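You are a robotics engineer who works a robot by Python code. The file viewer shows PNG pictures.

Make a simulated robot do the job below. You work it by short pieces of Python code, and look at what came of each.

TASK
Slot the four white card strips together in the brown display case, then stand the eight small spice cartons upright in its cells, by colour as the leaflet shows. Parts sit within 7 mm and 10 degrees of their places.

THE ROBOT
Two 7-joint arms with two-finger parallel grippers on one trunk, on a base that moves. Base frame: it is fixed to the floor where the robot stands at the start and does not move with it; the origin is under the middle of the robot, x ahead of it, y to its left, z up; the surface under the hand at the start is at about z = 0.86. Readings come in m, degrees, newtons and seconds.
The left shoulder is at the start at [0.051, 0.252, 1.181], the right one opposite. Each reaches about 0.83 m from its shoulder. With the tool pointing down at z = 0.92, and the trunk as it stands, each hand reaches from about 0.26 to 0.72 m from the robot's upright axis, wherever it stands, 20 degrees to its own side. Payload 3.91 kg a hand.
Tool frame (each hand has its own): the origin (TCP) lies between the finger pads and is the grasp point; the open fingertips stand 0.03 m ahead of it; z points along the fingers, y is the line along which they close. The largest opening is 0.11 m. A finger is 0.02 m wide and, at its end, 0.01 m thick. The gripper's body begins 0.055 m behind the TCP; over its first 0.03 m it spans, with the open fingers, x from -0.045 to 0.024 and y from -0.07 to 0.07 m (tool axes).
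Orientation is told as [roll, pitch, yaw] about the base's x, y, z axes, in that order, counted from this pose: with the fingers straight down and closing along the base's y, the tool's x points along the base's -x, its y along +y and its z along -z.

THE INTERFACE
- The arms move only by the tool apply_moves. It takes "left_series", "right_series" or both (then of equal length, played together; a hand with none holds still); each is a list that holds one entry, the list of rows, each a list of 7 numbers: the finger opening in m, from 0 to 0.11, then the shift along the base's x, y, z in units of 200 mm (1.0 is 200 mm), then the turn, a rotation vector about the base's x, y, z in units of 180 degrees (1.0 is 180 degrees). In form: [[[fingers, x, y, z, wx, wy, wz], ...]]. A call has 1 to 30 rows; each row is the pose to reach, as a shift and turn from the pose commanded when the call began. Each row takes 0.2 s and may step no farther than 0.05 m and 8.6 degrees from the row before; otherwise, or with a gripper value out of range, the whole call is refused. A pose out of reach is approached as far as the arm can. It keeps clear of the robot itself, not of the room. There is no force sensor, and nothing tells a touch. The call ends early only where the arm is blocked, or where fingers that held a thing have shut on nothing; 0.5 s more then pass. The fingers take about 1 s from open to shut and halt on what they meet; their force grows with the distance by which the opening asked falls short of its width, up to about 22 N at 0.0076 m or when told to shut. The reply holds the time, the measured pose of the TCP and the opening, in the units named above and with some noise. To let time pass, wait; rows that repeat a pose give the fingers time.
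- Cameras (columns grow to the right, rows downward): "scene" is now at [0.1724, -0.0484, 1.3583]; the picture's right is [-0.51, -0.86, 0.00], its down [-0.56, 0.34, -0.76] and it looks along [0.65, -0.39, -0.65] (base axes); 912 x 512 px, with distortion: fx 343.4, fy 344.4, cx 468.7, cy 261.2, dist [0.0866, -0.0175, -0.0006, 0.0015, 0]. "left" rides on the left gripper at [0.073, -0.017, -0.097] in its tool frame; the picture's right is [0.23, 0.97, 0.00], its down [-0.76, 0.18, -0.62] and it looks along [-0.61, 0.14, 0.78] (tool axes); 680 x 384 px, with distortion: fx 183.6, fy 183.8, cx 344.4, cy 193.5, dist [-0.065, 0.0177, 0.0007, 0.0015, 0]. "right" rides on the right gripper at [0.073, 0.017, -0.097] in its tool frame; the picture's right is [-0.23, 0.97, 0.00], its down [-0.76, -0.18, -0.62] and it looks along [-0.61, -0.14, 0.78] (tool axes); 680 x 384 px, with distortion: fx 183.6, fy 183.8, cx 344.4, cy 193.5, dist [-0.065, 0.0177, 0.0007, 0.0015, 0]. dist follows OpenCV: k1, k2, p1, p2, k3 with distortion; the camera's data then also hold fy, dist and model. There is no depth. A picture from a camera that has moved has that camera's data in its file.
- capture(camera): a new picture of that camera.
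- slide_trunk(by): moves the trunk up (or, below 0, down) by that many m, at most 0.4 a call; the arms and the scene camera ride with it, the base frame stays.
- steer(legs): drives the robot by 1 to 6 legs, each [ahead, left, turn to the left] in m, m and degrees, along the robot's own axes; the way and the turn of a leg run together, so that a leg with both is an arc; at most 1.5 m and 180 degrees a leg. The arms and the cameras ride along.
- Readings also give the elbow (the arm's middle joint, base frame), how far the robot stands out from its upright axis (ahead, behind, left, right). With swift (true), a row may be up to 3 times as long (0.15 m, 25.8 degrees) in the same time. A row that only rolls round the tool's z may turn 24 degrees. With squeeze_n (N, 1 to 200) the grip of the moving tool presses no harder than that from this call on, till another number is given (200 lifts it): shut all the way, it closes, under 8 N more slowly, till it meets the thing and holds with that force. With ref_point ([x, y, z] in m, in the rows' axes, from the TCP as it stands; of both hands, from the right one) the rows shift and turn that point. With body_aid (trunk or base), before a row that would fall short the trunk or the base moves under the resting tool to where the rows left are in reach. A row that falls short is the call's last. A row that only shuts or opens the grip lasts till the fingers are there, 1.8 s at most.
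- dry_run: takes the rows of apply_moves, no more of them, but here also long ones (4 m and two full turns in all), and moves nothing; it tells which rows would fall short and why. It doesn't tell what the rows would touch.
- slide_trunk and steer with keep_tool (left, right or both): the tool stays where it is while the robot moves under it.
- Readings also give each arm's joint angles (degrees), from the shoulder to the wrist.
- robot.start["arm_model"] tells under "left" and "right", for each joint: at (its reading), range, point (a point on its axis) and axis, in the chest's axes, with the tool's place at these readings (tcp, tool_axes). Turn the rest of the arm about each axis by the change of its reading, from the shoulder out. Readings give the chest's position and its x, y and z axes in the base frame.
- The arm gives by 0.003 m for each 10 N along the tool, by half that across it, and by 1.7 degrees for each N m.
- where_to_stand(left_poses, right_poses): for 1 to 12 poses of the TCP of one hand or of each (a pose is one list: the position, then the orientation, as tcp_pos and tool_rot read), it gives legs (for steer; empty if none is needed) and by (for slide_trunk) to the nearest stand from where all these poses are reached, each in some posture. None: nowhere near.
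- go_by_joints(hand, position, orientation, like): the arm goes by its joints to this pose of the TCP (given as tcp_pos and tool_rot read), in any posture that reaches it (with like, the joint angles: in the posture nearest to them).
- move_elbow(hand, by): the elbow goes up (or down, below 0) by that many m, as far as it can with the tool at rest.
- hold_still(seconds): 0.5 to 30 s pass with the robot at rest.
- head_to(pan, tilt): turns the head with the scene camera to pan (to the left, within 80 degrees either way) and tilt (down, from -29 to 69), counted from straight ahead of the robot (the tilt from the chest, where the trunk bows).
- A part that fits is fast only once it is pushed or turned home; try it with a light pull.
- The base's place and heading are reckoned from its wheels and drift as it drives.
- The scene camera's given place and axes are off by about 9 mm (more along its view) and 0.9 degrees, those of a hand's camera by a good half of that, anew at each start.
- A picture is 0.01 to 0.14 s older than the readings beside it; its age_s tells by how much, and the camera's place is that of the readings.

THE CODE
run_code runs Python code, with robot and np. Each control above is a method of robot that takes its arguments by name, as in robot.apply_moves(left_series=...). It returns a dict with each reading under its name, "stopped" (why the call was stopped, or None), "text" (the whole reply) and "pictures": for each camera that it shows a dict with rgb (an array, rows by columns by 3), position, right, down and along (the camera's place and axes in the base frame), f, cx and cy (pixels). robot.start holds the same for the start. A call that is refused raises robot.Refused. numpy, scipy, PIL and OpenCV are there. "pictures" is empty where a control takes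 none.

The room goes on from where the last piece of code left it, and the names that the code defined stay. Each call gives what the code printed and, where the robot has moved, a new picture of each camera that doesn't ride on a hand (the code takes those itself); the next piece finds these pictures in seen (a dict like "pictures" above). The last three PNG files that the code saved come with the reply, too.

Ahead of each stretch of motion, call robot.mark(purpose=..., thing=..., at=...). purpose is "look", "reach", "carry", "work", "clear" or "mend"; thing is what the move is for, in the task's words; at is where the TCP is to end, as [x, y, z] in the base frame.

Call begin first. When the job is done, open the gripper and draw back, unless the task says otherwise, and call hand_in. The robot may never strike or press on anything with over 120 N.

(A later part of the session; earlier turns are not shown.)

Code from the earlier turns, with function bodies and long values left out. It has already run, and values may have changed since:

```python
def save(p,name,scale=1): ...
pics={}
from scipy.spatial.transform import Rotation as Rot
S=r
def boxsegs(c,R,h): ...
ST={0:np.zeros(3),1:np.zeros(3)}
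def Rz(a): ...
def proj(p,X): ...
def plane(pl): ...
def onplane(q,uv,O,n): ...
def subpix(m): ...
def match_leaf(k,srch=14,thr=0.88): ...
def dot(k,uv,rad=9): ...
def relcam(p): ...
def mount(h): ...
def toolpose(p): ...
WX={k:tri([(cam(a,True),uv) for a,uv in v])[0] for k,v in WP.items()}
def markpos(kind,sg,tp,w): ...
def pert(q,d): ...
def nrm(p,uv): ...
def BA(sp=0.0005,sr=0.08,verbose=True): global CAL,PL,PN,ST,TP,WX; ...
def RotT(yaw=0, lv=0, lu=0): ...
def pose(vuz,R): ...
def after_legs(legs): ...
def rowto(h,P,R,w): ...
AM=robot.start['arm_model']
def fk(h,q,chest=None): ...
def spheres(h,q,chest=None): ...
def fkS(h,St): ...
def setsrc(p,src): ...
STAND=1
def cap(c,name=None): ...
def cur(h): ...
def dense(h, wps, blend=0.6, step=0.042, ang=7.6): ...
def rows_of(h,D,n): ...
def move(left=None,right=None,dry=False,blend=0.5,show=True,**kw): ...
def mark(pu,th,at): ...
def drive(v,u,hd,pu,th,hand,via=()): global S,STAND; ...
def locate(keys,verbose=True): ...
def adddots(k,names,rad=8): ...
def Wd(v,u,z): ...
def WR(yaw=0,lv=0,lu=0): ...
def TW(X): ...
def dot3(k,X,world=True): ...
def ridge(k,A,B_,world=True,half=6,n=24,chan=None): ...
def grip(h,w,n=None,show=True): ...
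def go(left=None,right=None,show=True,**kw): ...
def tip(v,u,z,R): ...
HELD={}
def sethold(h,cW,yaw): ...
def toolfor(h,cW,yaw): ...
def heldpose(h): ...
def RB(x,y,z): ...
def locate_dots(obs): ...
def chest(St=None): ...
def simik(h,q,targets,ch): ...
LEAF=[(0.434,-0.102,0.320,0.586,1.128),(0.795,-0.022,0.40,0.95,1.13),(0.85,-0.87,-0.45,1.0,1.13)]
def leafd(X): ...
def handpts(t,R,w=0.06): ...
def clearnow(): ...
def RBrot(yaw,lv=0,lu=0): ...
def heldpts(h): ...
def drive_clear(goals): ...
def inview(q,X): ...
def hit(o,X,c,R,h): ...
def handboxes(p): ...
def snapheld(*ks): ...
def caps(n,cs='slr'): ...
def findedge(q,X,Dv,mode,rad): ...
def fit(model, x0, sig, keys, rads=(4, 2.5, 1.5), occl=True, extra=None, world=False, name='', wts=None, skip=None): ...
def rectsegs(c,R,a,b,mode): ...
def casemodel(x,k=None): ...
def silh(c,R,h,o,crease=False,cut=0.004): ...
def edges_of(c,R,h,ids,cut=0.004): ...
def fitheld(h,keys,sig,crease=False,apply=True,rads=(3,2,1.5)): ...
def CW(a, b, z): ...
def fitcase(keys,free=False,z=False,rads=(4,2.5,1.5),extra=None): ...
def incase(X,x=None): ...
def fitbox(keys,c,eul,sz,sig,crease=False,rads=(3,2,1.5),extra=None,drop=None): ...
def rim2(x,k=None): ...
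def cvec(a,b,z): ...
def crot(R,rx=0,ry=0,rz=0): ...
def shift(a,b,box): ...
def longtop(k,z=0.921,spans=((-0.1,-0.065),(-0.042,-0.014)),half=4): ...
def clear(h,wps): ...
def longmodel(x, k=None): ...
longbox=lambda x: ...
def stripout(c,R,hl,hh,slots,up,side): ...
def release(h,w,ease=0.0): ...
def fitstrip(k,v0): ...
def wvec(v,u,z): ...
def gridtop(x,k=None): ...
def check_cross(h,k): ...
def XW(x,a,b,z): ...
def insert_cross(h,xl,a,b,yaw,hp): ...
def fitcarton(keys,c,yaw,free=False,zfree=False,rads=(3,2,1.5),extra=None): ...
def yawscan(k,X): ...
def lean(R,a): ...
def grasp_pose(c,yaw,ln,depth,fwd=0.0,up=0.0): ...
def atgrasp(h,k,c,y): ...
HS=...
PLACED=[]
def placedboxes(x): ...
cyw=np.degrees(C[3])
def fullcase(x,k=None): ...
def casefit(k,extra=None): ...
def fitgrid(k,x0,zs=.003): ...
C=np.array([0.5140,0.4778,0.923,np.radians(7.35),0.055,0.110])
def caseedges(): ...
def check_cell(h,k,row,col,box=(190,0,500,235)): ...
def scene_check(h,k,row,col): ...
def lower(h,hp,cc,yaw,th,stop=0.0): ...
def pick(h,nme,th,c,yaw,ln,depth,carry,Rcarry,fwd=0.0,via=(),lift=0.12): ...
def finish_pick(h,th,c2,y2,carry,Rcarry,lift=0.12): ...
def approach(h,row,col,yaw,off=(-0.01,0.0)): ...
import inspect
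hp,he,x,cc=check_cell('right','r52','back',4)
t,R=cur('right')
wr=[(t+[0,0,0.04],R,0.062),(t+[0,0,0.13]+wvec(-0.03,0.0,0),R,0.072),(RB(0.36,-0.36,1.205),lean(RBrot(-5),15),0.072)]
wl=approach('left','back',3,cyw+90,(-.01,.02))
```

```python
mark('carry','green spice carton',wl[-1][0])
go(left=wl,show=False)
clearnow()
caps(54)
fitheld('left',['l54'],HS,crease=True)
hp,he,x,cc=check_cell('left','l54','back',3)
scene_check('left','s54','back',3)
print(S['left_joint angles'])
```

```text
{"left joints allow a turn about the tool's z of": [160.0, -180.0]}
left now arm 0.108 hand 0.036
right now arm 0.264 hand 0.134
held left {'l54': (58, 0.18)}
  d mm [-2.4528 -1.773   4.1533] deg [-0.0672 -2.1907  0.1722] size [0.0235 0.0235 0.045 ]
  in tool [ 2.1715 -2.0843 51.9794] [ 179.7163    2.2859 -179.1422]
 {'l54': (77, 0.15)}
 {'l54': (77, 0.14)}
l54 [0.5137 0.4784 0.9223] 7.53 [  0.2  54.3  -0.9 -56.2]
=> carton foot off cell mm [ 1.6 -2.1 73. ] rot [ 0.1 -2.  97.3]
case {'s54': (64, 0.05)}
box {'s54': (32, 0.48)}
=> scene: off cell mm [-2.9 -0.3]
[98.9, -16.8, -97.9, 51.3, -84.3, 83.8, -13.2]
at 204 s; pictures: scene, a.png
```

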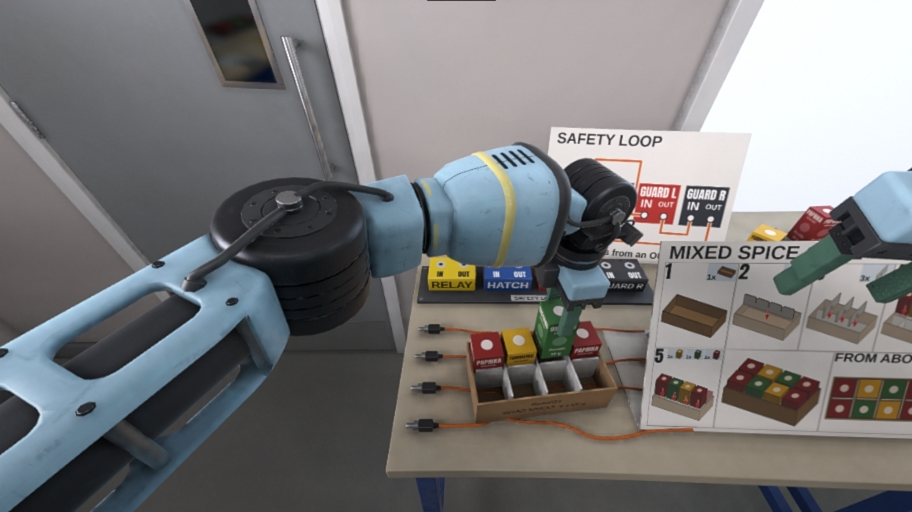

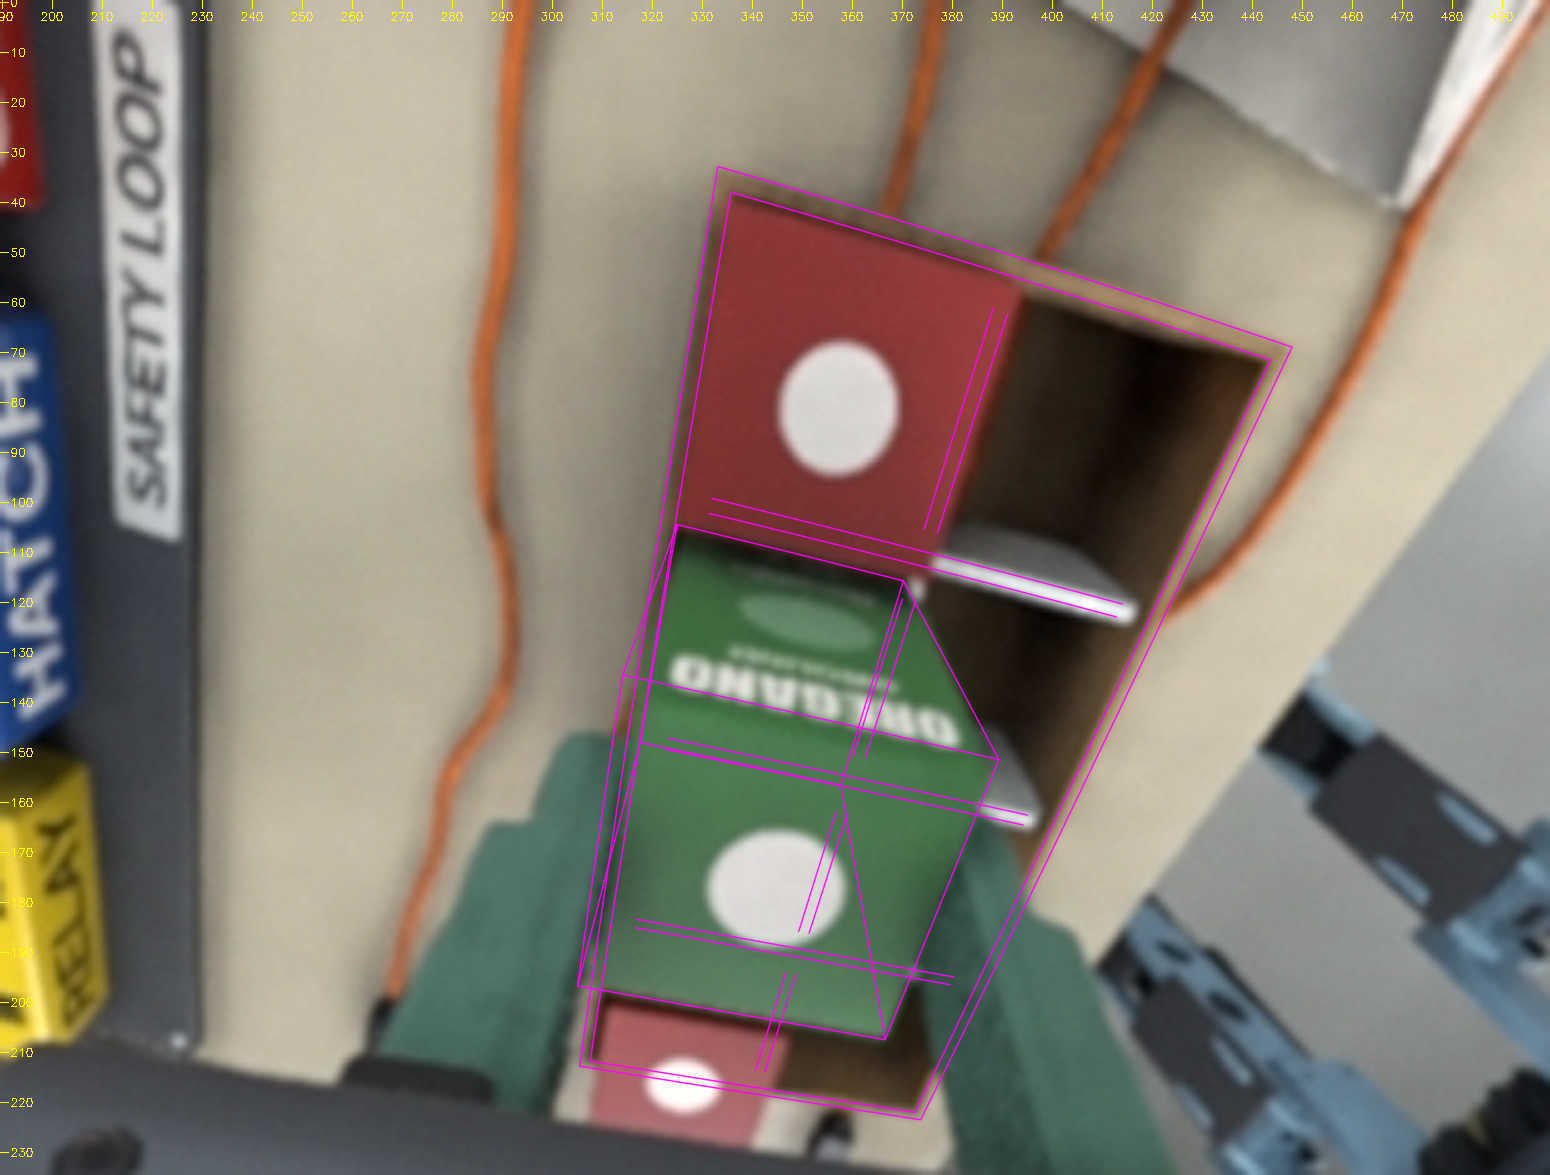

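```python
print(HS)
a=pics['l53']['rgb'][90:230,280:420].astype(float);b=pics['l54']['rgb'][90:230,280:420].astype(float)
import cv2
from PIL import Image
im=np.concatenate([a,b,np.clip(np.abs(a-b)*3,0,255)],1).astype(np.uint8)
Image.fromarray(cv2.resize(im,None,fx=4,fy=4,interpolation=cv2.INTER_CUBIC)).save('b.png')
```

```text
[0.002, 0.002, 0.002, 0.02, 0.03, 0.02, 1e-06, 1e-06, 1e-06]
at 204 s; pictures: b.png
```

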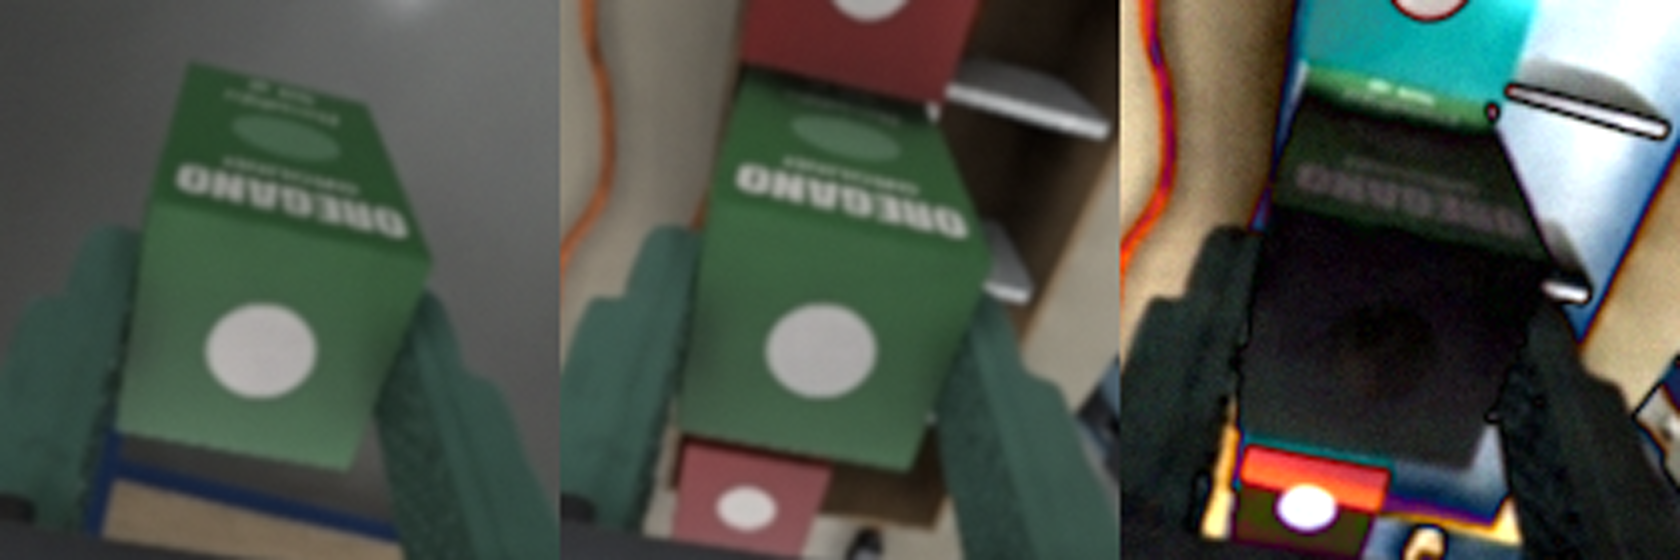

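```python
print(pics['l53'].get('held'))
c1,R1=HELD['left']
dx=np.array([-2.4528,-1.773,4.1533])/1000;dr=Rot.from_rotvec(np.radians([-0.0672,-2.1907,0.1722])).as_matrix()
R0_=R1@dr.T;c0=c1-R0_@dx
print(c0*1000,Rot.from_matrix(R0_).as_euler('xyz',degrees=True))
HELD['left']=(c0,R0_);snapheld('l54','s54')
fitheld('left',['l53'],HS,crease=True,apply=False)
hp,he,x,cc=check_cell('left','l54','back',3)
scene_check('left','s54','back',3)
```

```text
{'left': (array([-0.0003, -0.0004,  0.0561]), array([[-0.9998, -0.0181,  0.0016],
       [-0.0181,  0.9998,  0.0037],
       [-0.0017,  0.0037, -1.    ]]), array([0.0235, 0.0235, 0.045 ]))}
[-0.3197 -0.3717 56.1351] [ 179.7873    0.096  -178.9605]
held left {'l53': (57, 0.07)}
  d mm [-0.057  -0.028   0.1101] deg [-0.0807  0.0345  0.0484] size [0.0235 0.0235 0.045 ]
 {'l54': (79, 0.15)}
 {'l54': (79, 0.14)}
l54 [0.5137 0.4784 0.9222] 7.54 [  0.2  54.3  -0.9 -56.2]
=> carton foot off cell mm [-0.2 -1.4 68.8] rot [ 0.2  0.2 97.1]
case {'s54': (64, 0.05)}
box {'s54': (28, 0.19)}
=> scene: off cell mm [-2.8  0.3]
at 204 s; pictures: a.png
```

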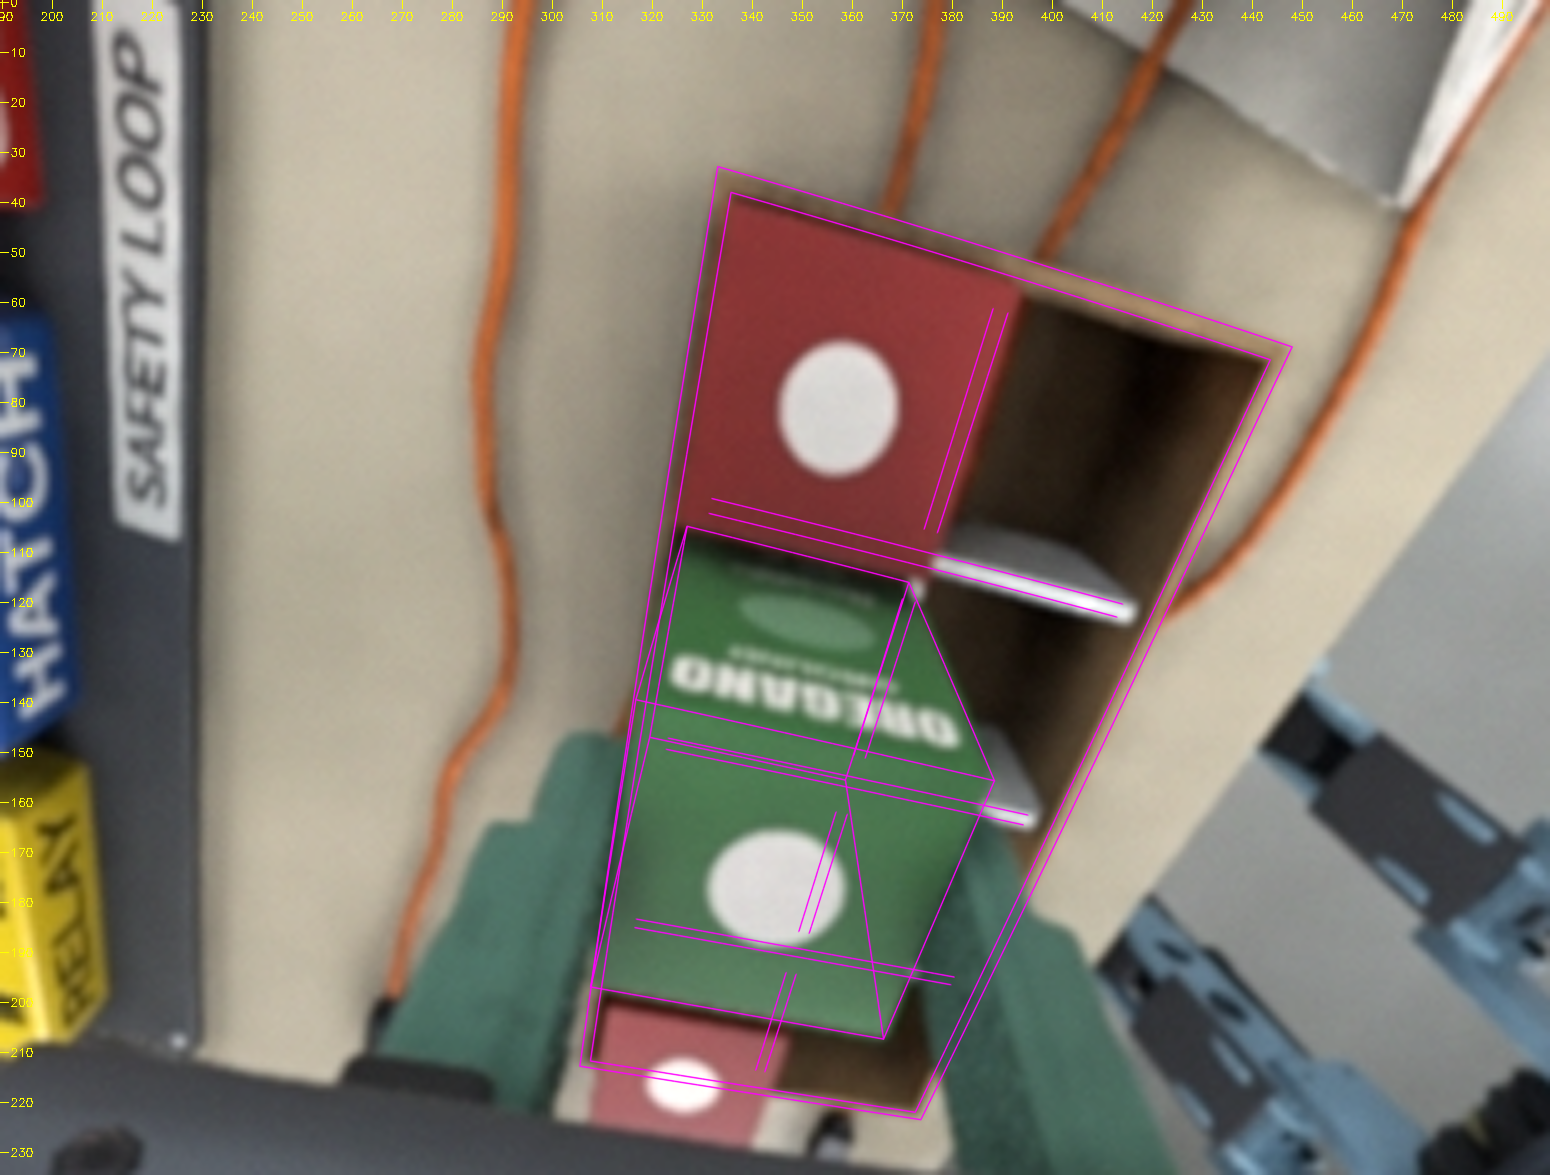

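```python
cc2=cc+np.array([0.0005,0,0])
print(clear('left',[toolfor('left',cc2,cyw+90)]))
lower('left',hp,cc2,cyw+90,'green spice carton')
caps(55)
hp,he,x,cc=check_cell('left','l55','back',3)
def slipview(k1,k2,box=(280,90,420,230)):
    a=pics[k1]['rgb'][box[1]:box[3],box[0]:box[2]].astype(float);b=pics[k2]['rgb'][box[1]:box[3],box[0]:box[2]].astype(float)
    im=np.concatenate([a,b,np.clip(np.abs(a-b)*3,0,255)],1).astype(np.uint8)
    Image.fromarray(cv2.resize(im,None,fx=4,fy=4,interpolation=cv2.INTER_CUBIC)).save('b.png')
slipview('l54','l55');clearnow()
```

```text
left leaflet clearance arm 0.082 (end 0.082) hand 0.030 (end 0.030) q [  92.  -18. -102.   47.  -88.   78.  -14.] elbow [0.4017 0.7201 1.2136]
0.030331641195734907
{"left joints allow a turn about the tool's z of": [150.0, -180.0]}
err [ 1.3195 -0.      1.8346]
 {'l55': (77, 0.14)}
 {'l55': (83, 0.11)}
l55 [0.5138 0.4795 0.9224] 7.55 [  0.2  54.3  -0.9 -55.4]
=> carton foot off cell mm [ 1.9 -1.6  1.2] rot [-0.2 -0.1 97.5]
left now arm 0.082 hand 0.030
right now arm 0.264 hand 0.135
at 206 s; pictures: scene, a.png, b.png
```

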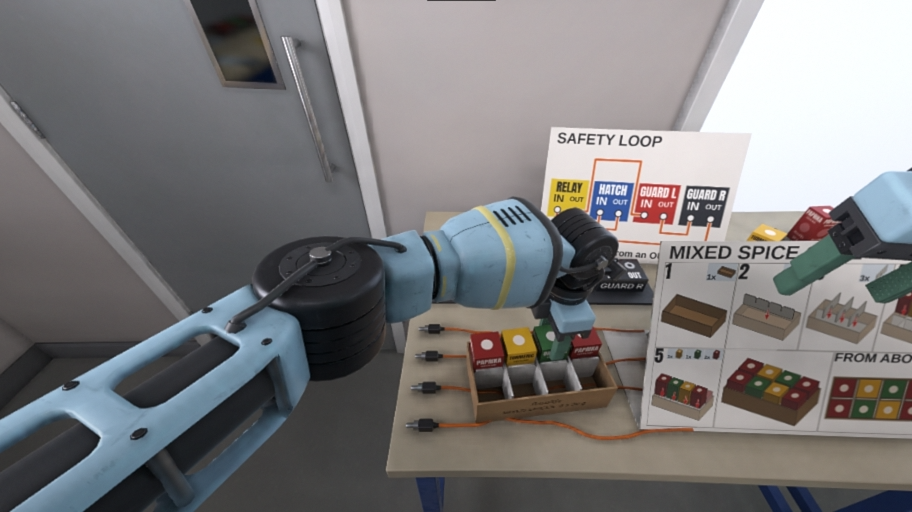

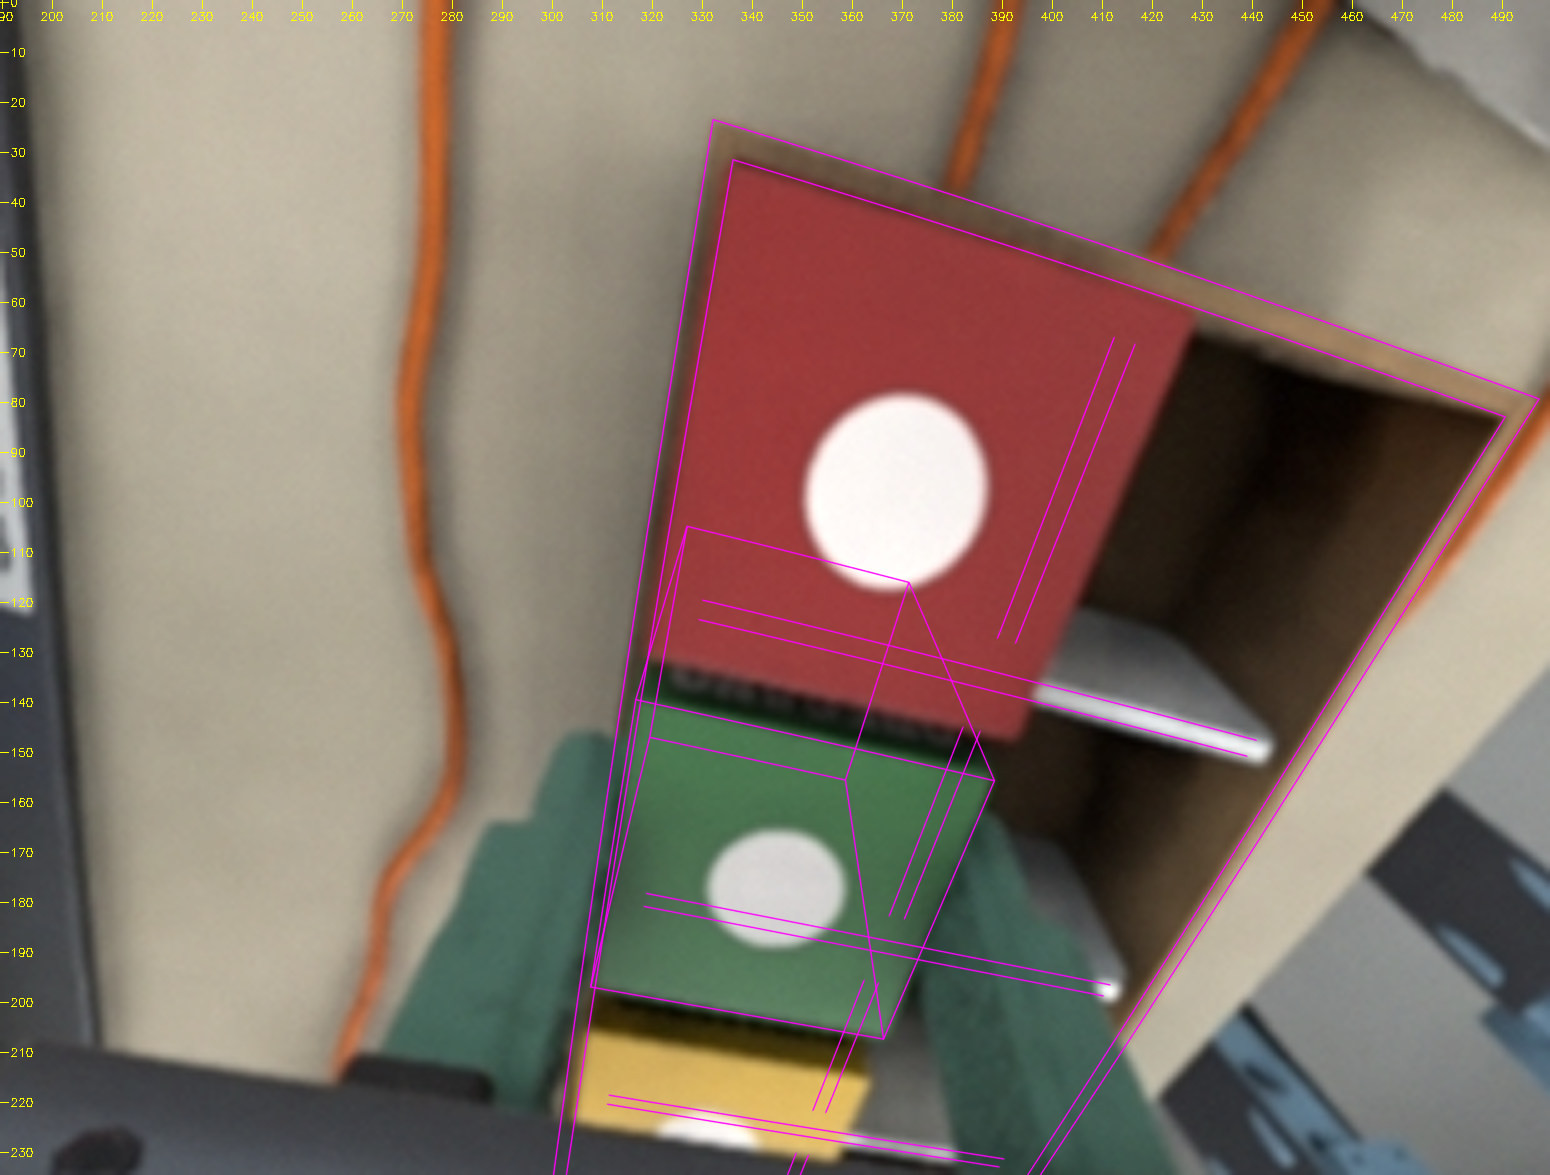

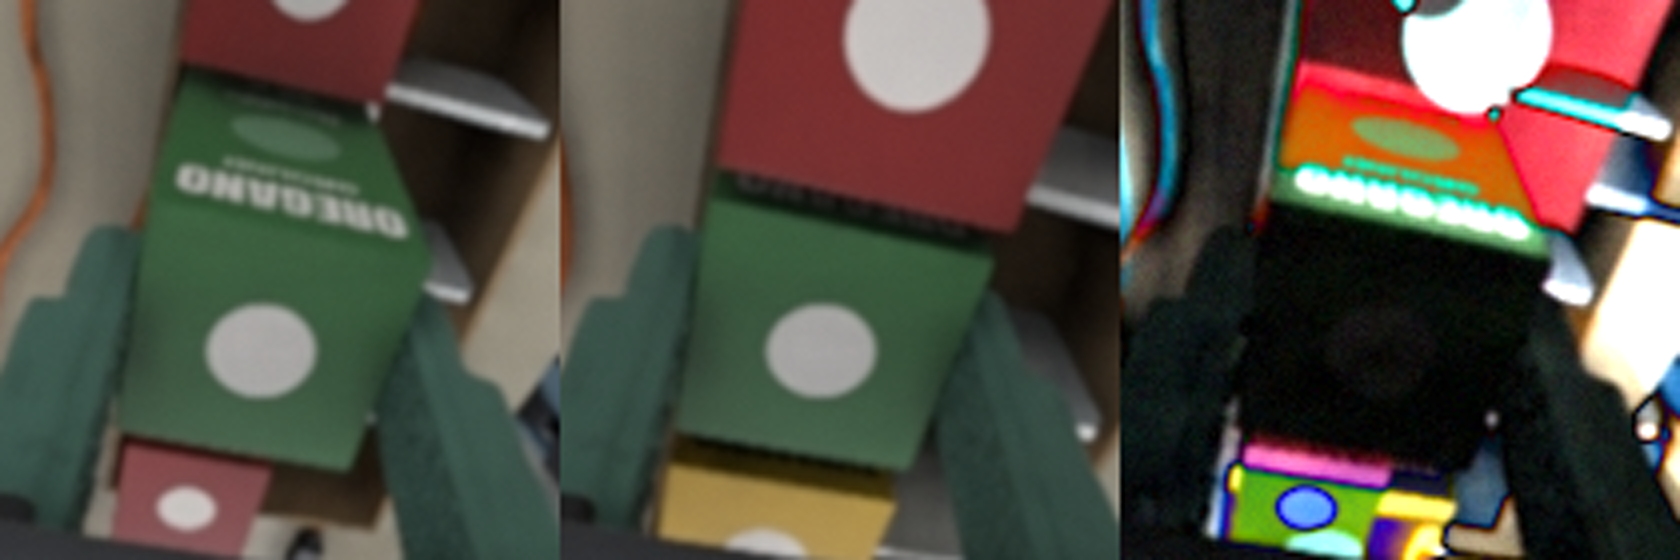

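```python
def chest_at(v,u,hd):
    # chest pose expressed in current base-frame coordinates if the robot stood at world (v,u,hd)
    cp,cR=chest();a,b,h=S['robot x, y, heading'];Rr=Rz(np.radians(h))
    lp,lR=Rr.T@(cp-[a,b,0]),Rr.T@cR
    o=Wd(v,u,0);Rn=Rz(np.radians(hd-43.4)-ST[STAND][2])
    return Rn@lp+o,Rn@lR
def RBat(st,x,y,z): 
    return Wd(st[0],st[1],0)+Rz(np.radians(st[2]-43.4)-ST[STAND][2])@[x,y,z]
def plan(h,q0,st,tg,pr=True):
    ch=chest_at(*st);qs=simik(h,q0,tg,ch);da=[];dh=[]
    for q in qs:
        t,R=fk(h,q,ch)[:2]
        da.append(min(leafd(TW(c))-r for c,r in spheres(h,q,ch)));dh.append(min(leafd(TW(c))-r for c,r in handpts(t,R)))
    e=np.linalg.norm(fk(h,qs[-1],ch)[0]-tg[-1][0])
    if pr: print(h,st,'arm %.3f hand %.3f err %.3f'%(min(da),min(dh),e),qs[-1].round(0),'elbow',TW(fk(h,qs[-1],ch)[2][3]).round(3))
    return qs[-1]
print(LEAF,AM['left']['range'])
t,R=cur('left')
wlr=[(t+[0,0,0.04],R),(t+[0,0,0.12]+wvec(-0.03,0.04,0),R),(RB(0.33,0.22,1.13),RBrot(20))]
q1=simik('left',S['left_joint angles'],wlr,chest())[-1];print(q1.round(0))
G2=np.array([0.7548,-0.1554,0.905])
for st in [(0.12,-0.49,-15.3),(0.12,-0.55,-30),(0.12,-0.6,-30),(0.12,-0.55,-15),(0.12,-0.5,0),(0.12,-0.58,0),(0.12,-0.66,0)]:
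    for ln in (0,15):
        g,Rg=grasp_pose(G2,-5.4,ln,0.018)
        plan('left',q1,st,[(g-Rg[:,2]*0.075,Rg),(g,Rg)])
```

```text
[(0.434, -0.102, 0.32, 0.586, 1.128), (0.81, -0.022, 0.418, 0.96, 1.13), (0.85, -0.87, -0.45, 1.0, 1.13)] [[-66.0, 170.0], [-23.0, 147.0], [-147.0, 147.0], [2.0, 144.0], [-164.0, 164.0], [-115.0, 115.0], [-172.0, 172.0]]
[102.  54. -81. 129. -81.  98. -85.]
left (0.12, -0.49, -15.3) arm 0.009 hand 0.066 err 0.000 [  86.   54.  -87.   62.  -93.   80. -162.] elbow [ 0.466 -0.062  1.208]
left (0.12, -0.49, -15.3) arm -0.016 hand 0.026 err 0.000 [  84.   64.  -89.   81. -102.   64. -151.] elbow [ 0.429 -0.016  1.213]
left (0.12, -0.55, -30) arm 0.022 hand 0.073 err 0.000 [  85.   84.  -93.   75.  -87.   74. -165.] elbow [ 0.468 -0.081  1.238]
left (0.12, -0.55, -30) arm -0.007 hand 0.026 err 0.000 [  87.   93.  -98.   90.  -96.   56. -157.] elbow [ 0.425 -0.05   1.248]
left (0.12, -0.6, -30) arm 0.028 hand 0.073 err 0.000 [  85.   86.  -94.   69.  -84.   73. -174.] elbow [ 0.46  -0.125  1.239]
left (0.12, -0.6, -30) arm -0.003 hand 0.026 err 0.000 [  89.   96. -101.   84.  -90.   55. -166.] elbow [ 0.413 -0.093  1.25 ]
left (0.12, -0.55, -15) arm 0.013 hand 0.069 err 0.000 [  85.   56.  -87.   56.  -92.   80. -171.] elbow [ 0.455 -0.108  1.209]
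left (0.12, -0.55, -15) arm -0.014 hand 0.026 err 0.000 [  84.   68.  -89.   76.  -98.   63. -160.] elbow [ 0.412 -0.06   1.216]
left (0.12, -0.5, 0) arm 0.036 hand 0.049 err 0.000 [  89.   13.  -86.   11.  -93.   81. -188.] elbow [ 0.453 -0.2    1.201]
left (0.12, -0.5, 0) arm -0.018 hand 0.021 err 0.000 [  86.   37.  -86.   57. -101.   67. -164.] elbow [ 0.404 -0.072  1.194]
left (0.12, -0.58, 0) arm 0.059 hand 0.052 err 0.051 [  91.    3.  -85.  -26.  -93.   81. -214.] elbow [ 0.458 -0.342  1.213]
left (0.12, -0.58, 0) arm -0.008 hand 0.025 err 0.000 [  85.   40.  -84.   48.  -96.   66. -177.] elbow [ 0.394 -0.137  1.195]
left (0.12, -0.66, 0) arm 0.037 hand 0.044 err 0.219 [  93.  -14.  -81.  -74.  -92.   79. -246.] elbow [ 0.442 -0.516  1.229]
left (0.12, -0.66, 0) arm 0.015 hand 0.026 err 0.000 [  86.   36.  -82.   27.  -91.   67. -197.] elbow [ 0.405 -0.234  1.195]
at 206 s; pictures: none, as the robot has not moved
```

```python
def elbowup(h,q,by,ch=None):
    ch=ch or chest();q=np.array(q,float);t0,R0_,P0,_=fk(h,q,ch);z1=P0[3][2]+by
    for i in range(200):
        t,R,P,A=fk(h,q,ch);J=np.r_[np.cross(A,t-P).T,A.T*.2];e=np.r_[t0-t,Rot.from_matrix(R0_@R.T).as_rotvec()*.2]
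        n=np.linalg.svd(J)[2][-1];dz=(fk(h,q+n,ch)[2][3][2]-P[3][2])
        if abs(z1-P[3][2])<0.002 or abs(dz)<2e-4: break
        q+=n*np.sign(dz*(z1-P[3][2]))+np.degrees(np.linalg.pinv(J)@e)
    return q
t,R=cur('left')
wlr=[(t+[0,0,0.04],R),(t+[0,0,0.12]+wvec(-0.03,0.04,0),R),(RB(0.33,0.22,1.17),RBrot(75))]
q1=simik('left',S['left_joint angles'],wlr,chest())[-1];print(q1.round(0),TW(fk('left',q1)[2][3]))
for by in (0,0.06,0.12):
  q2=elbowup('left',q1,by);print('by',by,q2.round(0))
  for st in [(0.12,-0.49,-15.3),(0.12,-0.55,-30),(0.12,-0.55,-15),(0.12,-0.62,-15),(0.17,-0.62,-15)]:
    for yw,ln in ((84.6,0),(84.6,15)):
        g,Rg=grasp_pose(G2,yw,ln,0.018)
        plan('left',q2,st,[(g-Rg[:,2]*0.075,Rg),(g,Rg)])
```

```text
[107.  53. -78. 127. -75. 101. -30.] [0.3232 1.1041 1.2916]
by 0 [107.  53. -78. 127. -75. 101. -30.]
left (0.12, -0.49, -15.3) arm 0.009 hand 0.073 err 0.000 [ 86.  54. -87.  62. -93.  80. -72.] elbow [ 0.466 -0.062  1.208]
left (0.12, -0.49, -15.3) arm 0.020 hand 0.096 err 0.000 [  88.   50.  -93.   66. -105.   84.  -62.] elbow [ 0.478 -0.081  1.212]
left (0.12, -0.55, -30) arm 0.022 hand 0.099 err 0.000 [ 85.  84. -94.  75. -87.  73. -75.] elbow [ 0.468 -0.081  1.238]
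left (0.12, -0.55, -30) arm 0.035 hand 0.117 err 0.000 [  86.   81.  -95.   81. -103.   79.  -62.] elbow [ 0.48  -0.092  1.235]
left (0.12, -0.55, -15) arm 0.013 hand 0.084 err 0.000 [ 86.  56. -87.  56. -92.  80. -81.] elbow [ 0.455 -0.108  1.209]
left (0.12, -0.55, -15) arm 0.034 hand 0.106 err 0.000 [  88.   54.  -92.   63. -105.   82.  -69.] elbow [ 0.463 -0.119  1.212]
left (0.12, -0.62, -15) arm 0.031 hand 0.093 err 0.000 [ 85.  57. -86.  45. -90.  79. -93.] elbow [ 0.452 -0.174  1.208]
left (0.12, -0.62, -15) arm 0.053 hand 0.114 err 0.000 [  87.   58.  -91.   56. -104.   80.  -79.] elbow [ 0.451 -0.172  1.213]
left (0.17, -0.62, -15) arm 0.020 hand 0.099 err 0.000 [ 85.  69. -89.  66. -90.  77. -84.] elbow [ 0.455 -0.124  1.22 ]
left (0.17, -0.62, -15) arm 0.041 hand 0.117 err 0.000 [  87.   68.  -93.   75. -105.   80.  -71.] elbow [ 0.462 -0.13   1.222]
by 0.06 [ 126.   53. -100.  127.  -70.   90.  -34.]
left (0.12, -0.49, -15.3) arm 0.024 hand 0.073 err 0.000 [  98.   53. -111.   62.  -80.   72.  -72.] elbow [ 0.473 -0.068  1.243]
left (0.12, -0.49, -15.3) arm 0.041 hand 0.096 err 0.000 [ 101.   48. -115.   66.  -93.   76.  -60.] elbow [ 0.487 -0.09   1.25 ]
left (0.12, -0.55, -30) arm 0.027 hand 0.099 err 0.000 [ 108.   83. -120.   75.  -83.   71.  -75.] elbow [ 0.471 -0.084  1.25 ]
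left (0.12, -0.55, -30) arm 0.043 hand 0.117 err 0.000 [ 108.   80. -121.   81.  -99.   76.  -61.] elbow [ 0.485 -0.096  1.253]
left (0.12, -0.55, -15) arm 0.026 hand 0.084 err 0.000 [  98.   55. -111.   56.  -78.   72.  -81.] elbow [ 0.462 -0.113  1.241]
left (0.12, -0.55, -15) arm 0.048 hand 0.106 err 0.000 [ 100.   53. -115.   63.  -93.   74.  -68.] elbow [ 0.472 -0.126  1.248]
left (0.12, -0.62, -15) arm 0.040 hand 0.093 err 0.000 [  96.   56. -110.   45.  -75.   73.  -94.] elbow [ 0.458 -0.178  1.234]
left (0.12, -0.62, -15) arm 0.063 hand 0.114 err 0.000 [  99.   56. -115.   56.  -91.   72.  -78.] elbow [ 0.459 -0.179  1.244]
left (0.17, -0.62, -15) arm 0.033 hand 0.099 err 0.000 [ 101.   68. -114.   66.  -80.   71.  -84.] elbow [ 0.463 -0.128  1.249]
left (0.17, -0.62, -15) arm 0.053 hand 0.117 err 0.000 [ 104.   66. -118.   75.  -97.   73.  -69.] elbow [ 0.471 -0.136  1.254]
by 0.12 [ 143.   49. -121.  127.  -65.   78.  -38.]
left (0.12, -0.49, -15.3) arm 0.038 hand 0.073 err 0.000 [ 108.   49. -130.   62.  -67.   64.  -75.] elbow [ 0.481 -0.081  1.274]
left (0.12, -0.49, -15.3) arm 0.058 hand 0.096 err 0.000 [ 110.   44. -135.   66.  -80.   67.  -61.] elbow [ 0.495 -0.109  1.285]
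left (0.12, -0.55, -30) arm 0.036 hand 0.099 err 0.000 [ 129.   81. -146.   75.  -78.   67.  -76.] elbow [ 0.477 -0.089  1.269]
left (0.12, -0.55, -30) arm 0.055 hand 0.117 err 0.000 [ 128.   76. -147.   81.  -93.   70.  -61.] elbow [ 0.493 -0.105  1.278]
left (0.12, -0.55, -15) arm 0.040 hand 0.084 err 0.000 [ 107.   52. -131.   56.  -65.   66.  -84.] elbow [ 0.47  -0.125  1.267]
left (0.12, -0.55, -15) arm 0.064 hand 0.106 err 0.000 [ 110.   48. -136.   63.  -80.   66.  -68.] elbow [ 0.481 -0.143  1.28 ]
left (0.12, -0.62, -15) arm 0.050 hand 0.093 err 0.000 [ 104.   54. -130.   45.  -61.   68.  -96.] elbow [ 0.465 -0.187  1.254]
left (0.12, -0.62, -15) arm 0.075 hand 0.114 err 0.000 [ 108.   52. -136.   56.  -78.   65.  -79.] elbow [ 0.468 -0.192  1.271]
left (0.17, -0.62, -15) arm 0.046 hand 0.099 err 0.000 [ 114.   64. -136.   66.  -69.   64.  -86.] elbow [ 0.473 -0.139  1.277]
left (0.17, -0.62, -15) arm 0.069 hand 0.117 err 0.000 [ 117.   61. -140.   75.  -86.   65.  -69.] elbow [ 0.483 -0.15   1.288]
at 206 s; pictures: none, as the robot has not moved
```

```python
print([(k,pics[k]['stand']) for k in pics if k[0]=='s'])
ks=[k for k in pics if pics[k]['stand']==11];print(ks)
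save(pics[[k for k in ks if k[0]=='s'][0]]['rgb'],'a.png',1.3)
save(pics[[k for k in ks if k[0]=='r'][0]]['rgb'],'b.png',1.3)
for st in [(0.12,-0.52,-15),(0.12,-0.55,-15),(0.12,-0.55,-20),(0.12,-0.58,-15)]:
    for yw,ln in ((84.6,20),(84.6,25)):
        g,Rg=grasp_pose(G2,yw,ln,0.018,0.003)
        plan('left',q1,st,[(g-Rg[:,2]*0.075,Rg),(g,Rg)])
```

```text
[('scene0', 0), ('s1', 0), ('s2', 1), ('s3', 1), ('s4', 2), ('s5', 2), ('s9', 3), ('s10', 3), ('s11', 3), ('s12', 3), ('s13', 4), ('s14', 4), ('s15', 4), ('s16', 4), ('s17', 4), ('s19', 4), ('s20', 4), ('s21', 4), ('s22', 4), ('s23', 5), ('s24', 5), ('s26', 5), ('s27', 6), ('s28', 6), ('s29', 6), ('s30', 7), ('s31', 7), ('s32', 7), ('s33', 7), ('s34', 7), ('s35', 7), ('s36', 8), ('s37', 8), ('s38', 8), ('s39', 9), ('s40', 9), ('s41', 9), ('s42', 9), ('s43', 9), ('s44', 9), ('s45', 9), ('s46', 9), ('s47', 9), ('s48', 10), ('s101', 10), ('s102', 10), ('s49', 11), ('s103', 11), ('s104', 11), ('s50', 12), ('s51', 12), ('s52', 12), ('s53', 12), ('s54', 12), ('s55', 12)]
['s49', 'l49', 'r49', 's103', 'l103', 'r103', 's104', 'l104', 'r104']
left (0.12, -0.52, -15) arm 0.031 hand 0.108 err 0.000 [  89.   51.  -95.   66. -109.   85.  -63.] elbow [ 0.474 -0.105  1.212]
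left (0.12, -0.52, -15) arm 0.037 hand 0.117 err 0.000 [  89.   49.  -97.   66. -112.   87.  -60.] elbow [ 0.479 -0.114  1.212]
left (0.12, -0.55, -15) arm 0.039 hand 0.113 err 0.000 [  88.   53.  -94.   64. -109.   84.  -66.] elbow [ 0.467 -0.124  1.213]
left (0.12, -0.55, -15) arm 0.046 hand 0.121 err 0.000 [  89.   52.  -96.   65. -113.   85.  -63.] elbow [ 0.471 -0.131  1.212]
left (0.12, -0.55, -20) arm 0.035 hand 0.117 err 0.000 [  88.   63.  -94.   71. -109.   84.  -63.] elbow [ 0.473 -0.111  1.218]
left (0.12, -0.55, -20) arm 0.041 hand 0.126 err 0.000 [  88.   61.  -96.   72. -113.   86.  -60.] elbow [ 0.479 -0.118  1.217]
left (0.12, -0.58, -15) arm 0.049 hand 0.116 err 0.000 [  88.   55.  -94.   62. -109.   82.  -70.] elbow [ 0.46  -0.144  1.213]
left (0.12, -0.58, -15) arm 0.056 hand 0.125 err 0.000 [  88.   54.  -96.   64. -113.   84.  -66.] elbow [ 0.464 -0.15   1.212]
at 206 s; pictures: a.png, b.png
```

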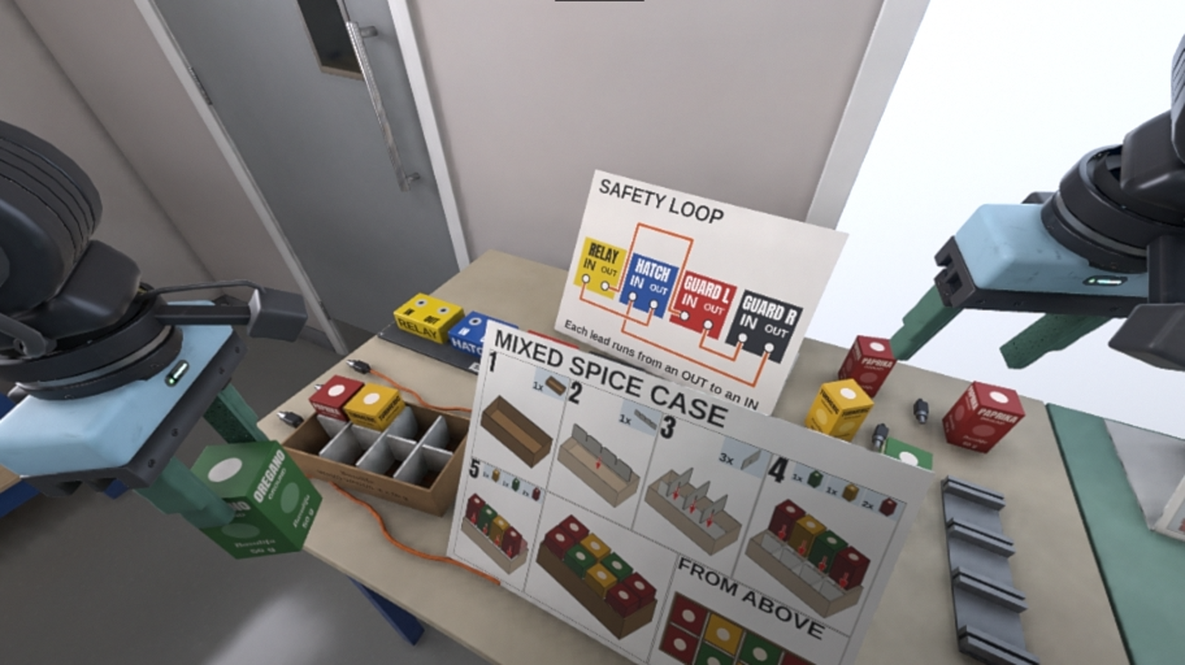

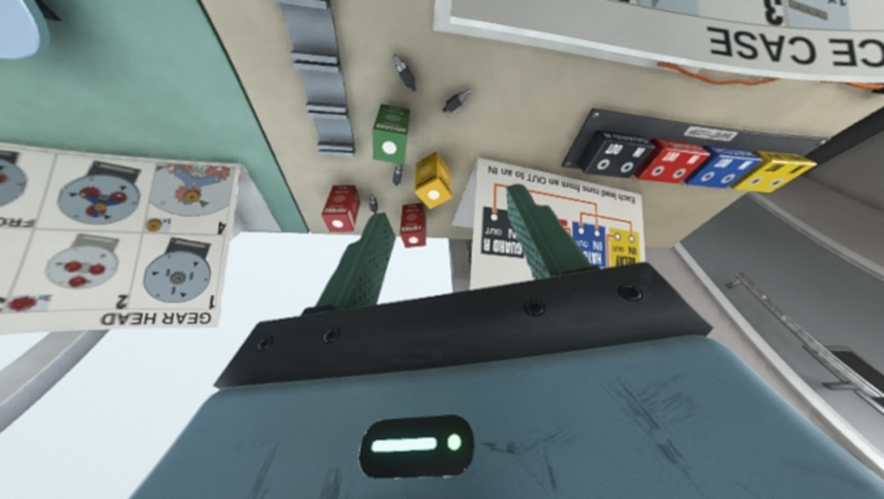

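```python
save(pics['s48']['rgb'],'a.png',1.3)
save(pics['r48']['rgb'],'b.png',1.3)
save(pics['scene0']['rgb'],'c.png',1.3)
```

```text
at 206 s; pictures: a.png, b.png, c.png
```

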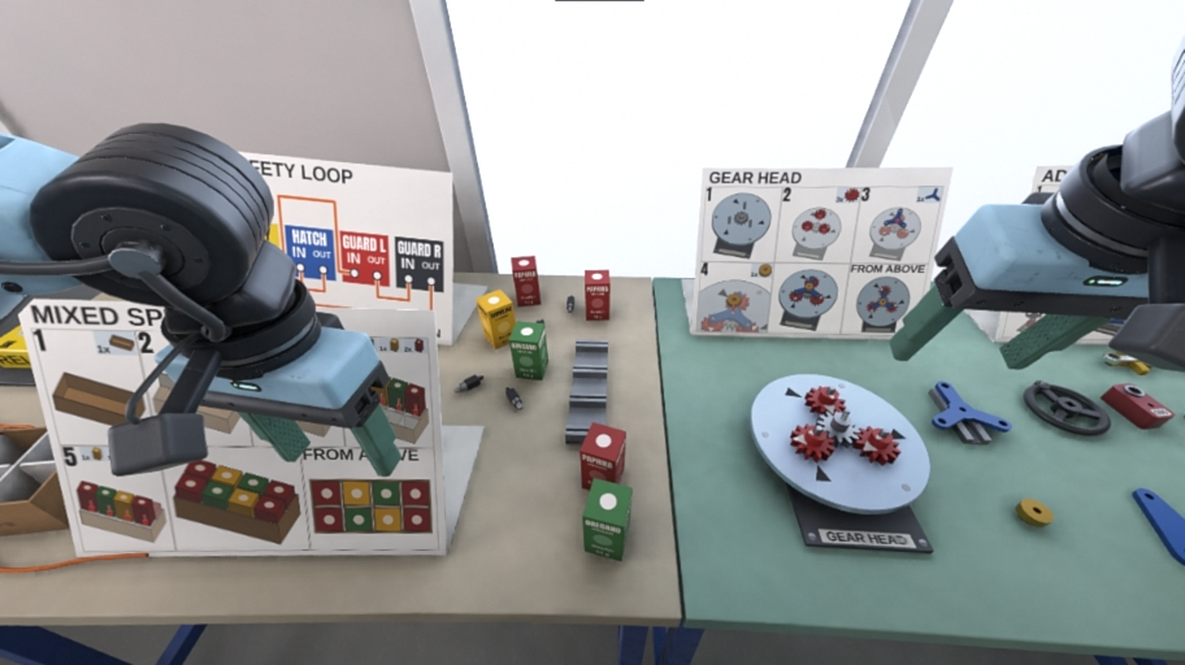

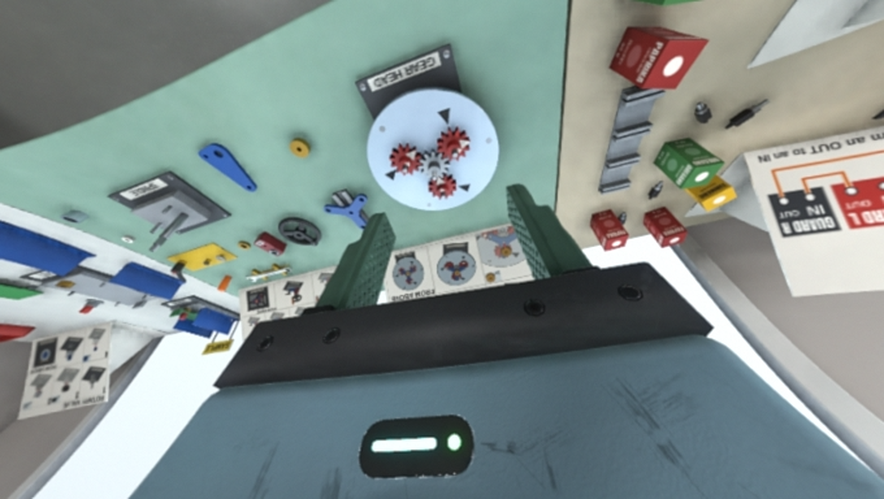

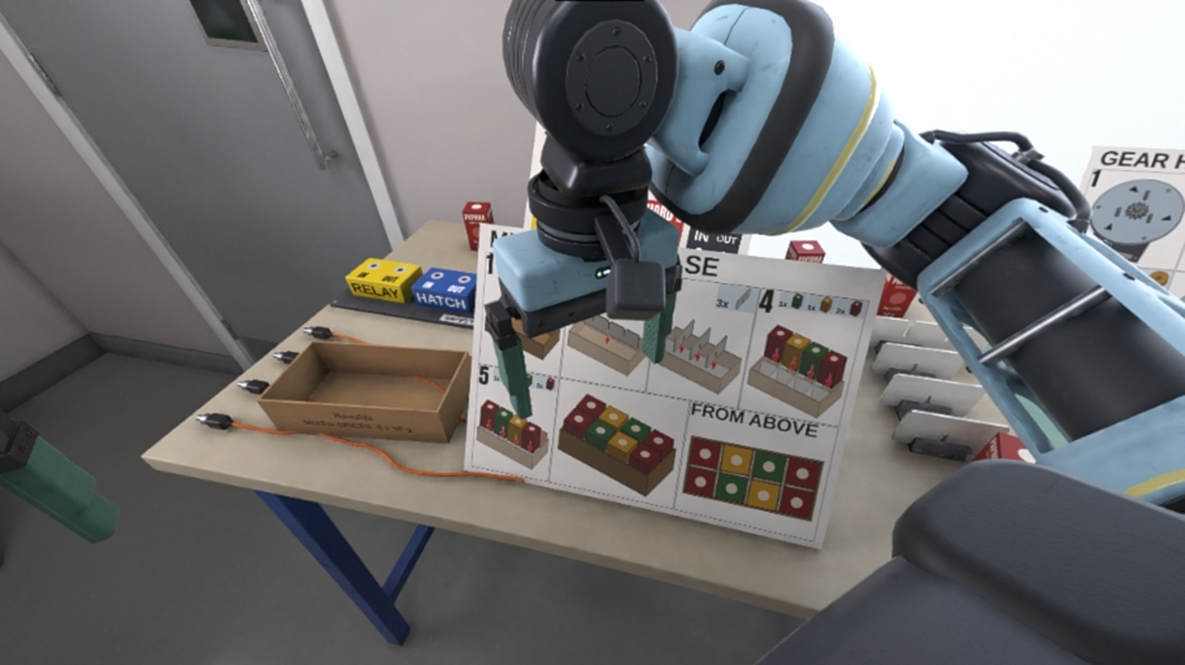

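```python
pe=RB(0.32,0.30,1.15);Re=lean(RBrot(98),22)
t,R=cur('left')
wl=[(t+[0,0,0.04],R,0.062),(t+[0,0,0.11]+wvec(-0.02,0.06,0),R,0.072),(pe,Re,0.072)]
print(clear('left',wl),move(wl,None,dry=True))
mark('clear','green spice carton',pe)
release('left',0.062,0.0);PLACED.append((0.0285,-0.029))
t,R=cur('left')
wl=[(t+[0,0,0.04],R,0.062),(t+[0,0,0.11]+wvec(-0.02,0.06,0),R,0.072),(pe,Re,0.072)]
go(left=wl,show=False)
caps(56)
print(S['left_joint angles'],TW(S['left_elbow']) if 'left_elbow' in S else list(S))
print(fitcase(['s56'],extra=placedboxes))
drive_clear([(0.05,-0.47,-0.3),(0.12,-0.62,-15.3)])
```

```text
left leaflet clearance arm 0.087 (end 0.511) hand 0.032 (end 0.476) q [113.  56. -92. 129. -82. 114. -11.] elbow [0.3077 1.1151 1.3047]
16 rows: every row is in reach
0.03212255560768963 True
released 0.0621 None
{"left joints allow a turn about the tool's z of": [160.0, -190.0]}
[128.7, 54.4, -110.7, 128.8, -78.5, 104.5, -12.3] [0.2983 1.1106 1.355 ]
case {'s56': (61, 0.04)}
[0.5151 0.4783 0.923  0.1327 0.055  0.11  ]
drive: leaflet clearance 0.126, table leg 0.334
at 210 s; pictures: scene
```

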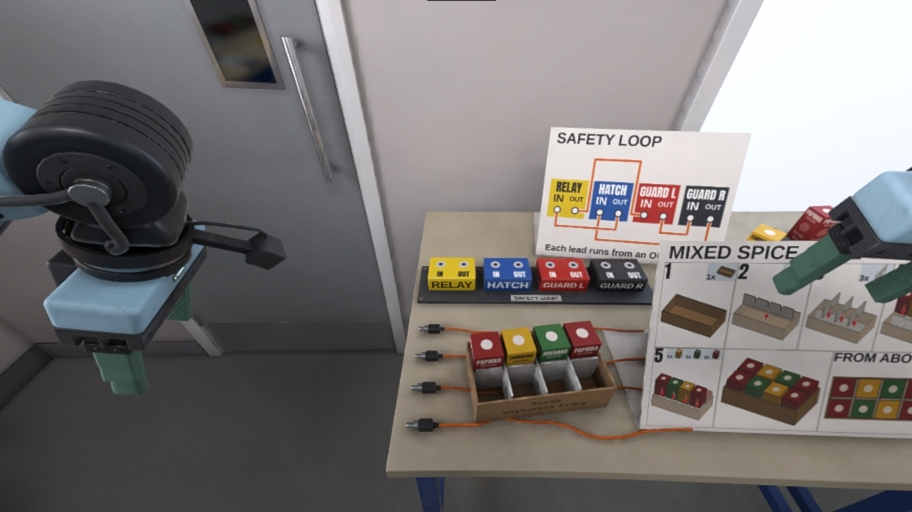

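```python
r=drive(0.12,-0.61,-15.3,'reach','green spice carton','left',via=[(0.05,-0.47,-0.3)])
print(r['stopped'])
caps(57);locate(['s57'])
print(list(WX))
locate_dots([('s57',['R1','G2','Y1','R3'])])
print(TW([*S['robot x, y, heading'][:2],0]),S['robot x, y, heading'][2]+43.4+np.degrees(ST[STAND][2]))
```

```text
t 221.8 stopped None
left T [ 0.5152 -0.3815  1.1493] rot [0.0, -22.2, 40.4] w 0.0727 q [128.7, 54.3, -110.6, 128.8, -78.4, 104.5, -12.2] elbT [ 0.448  -0.1525  1.3542]
right T [ 0.3933 -1.0278  1.2041] rot [-0.1, -15.0, -62.7] w 0.0702 q [140.6, 75.6, -110.6, 126.0, 97.7, -92.0, 54.5] elbT [ 0.0871 -1.1684  1.3192]
robot T [ 0.1288 -0.5926] -57.5 trunk [-0.508, 0.006] out [0.389, 0.28, 0.577, 0.639] head [0.0, 42.1]
None
no match
['G1', 'R1', 'G2', 'R3', 'Y1', 'R2', 'R4', 'Y2']
skip s57 R1 30.939253469115968
skip s57 Y1 30.32092559224295
skip s57 R3 9.41537589808212
stand 13 1 shift [-0.0243 -0.0103] deg -1.08 rms 0.0
[ 0.1045 -0.6029  0.    ] -15.179979420713758
at 222 s; pictures: scene
```

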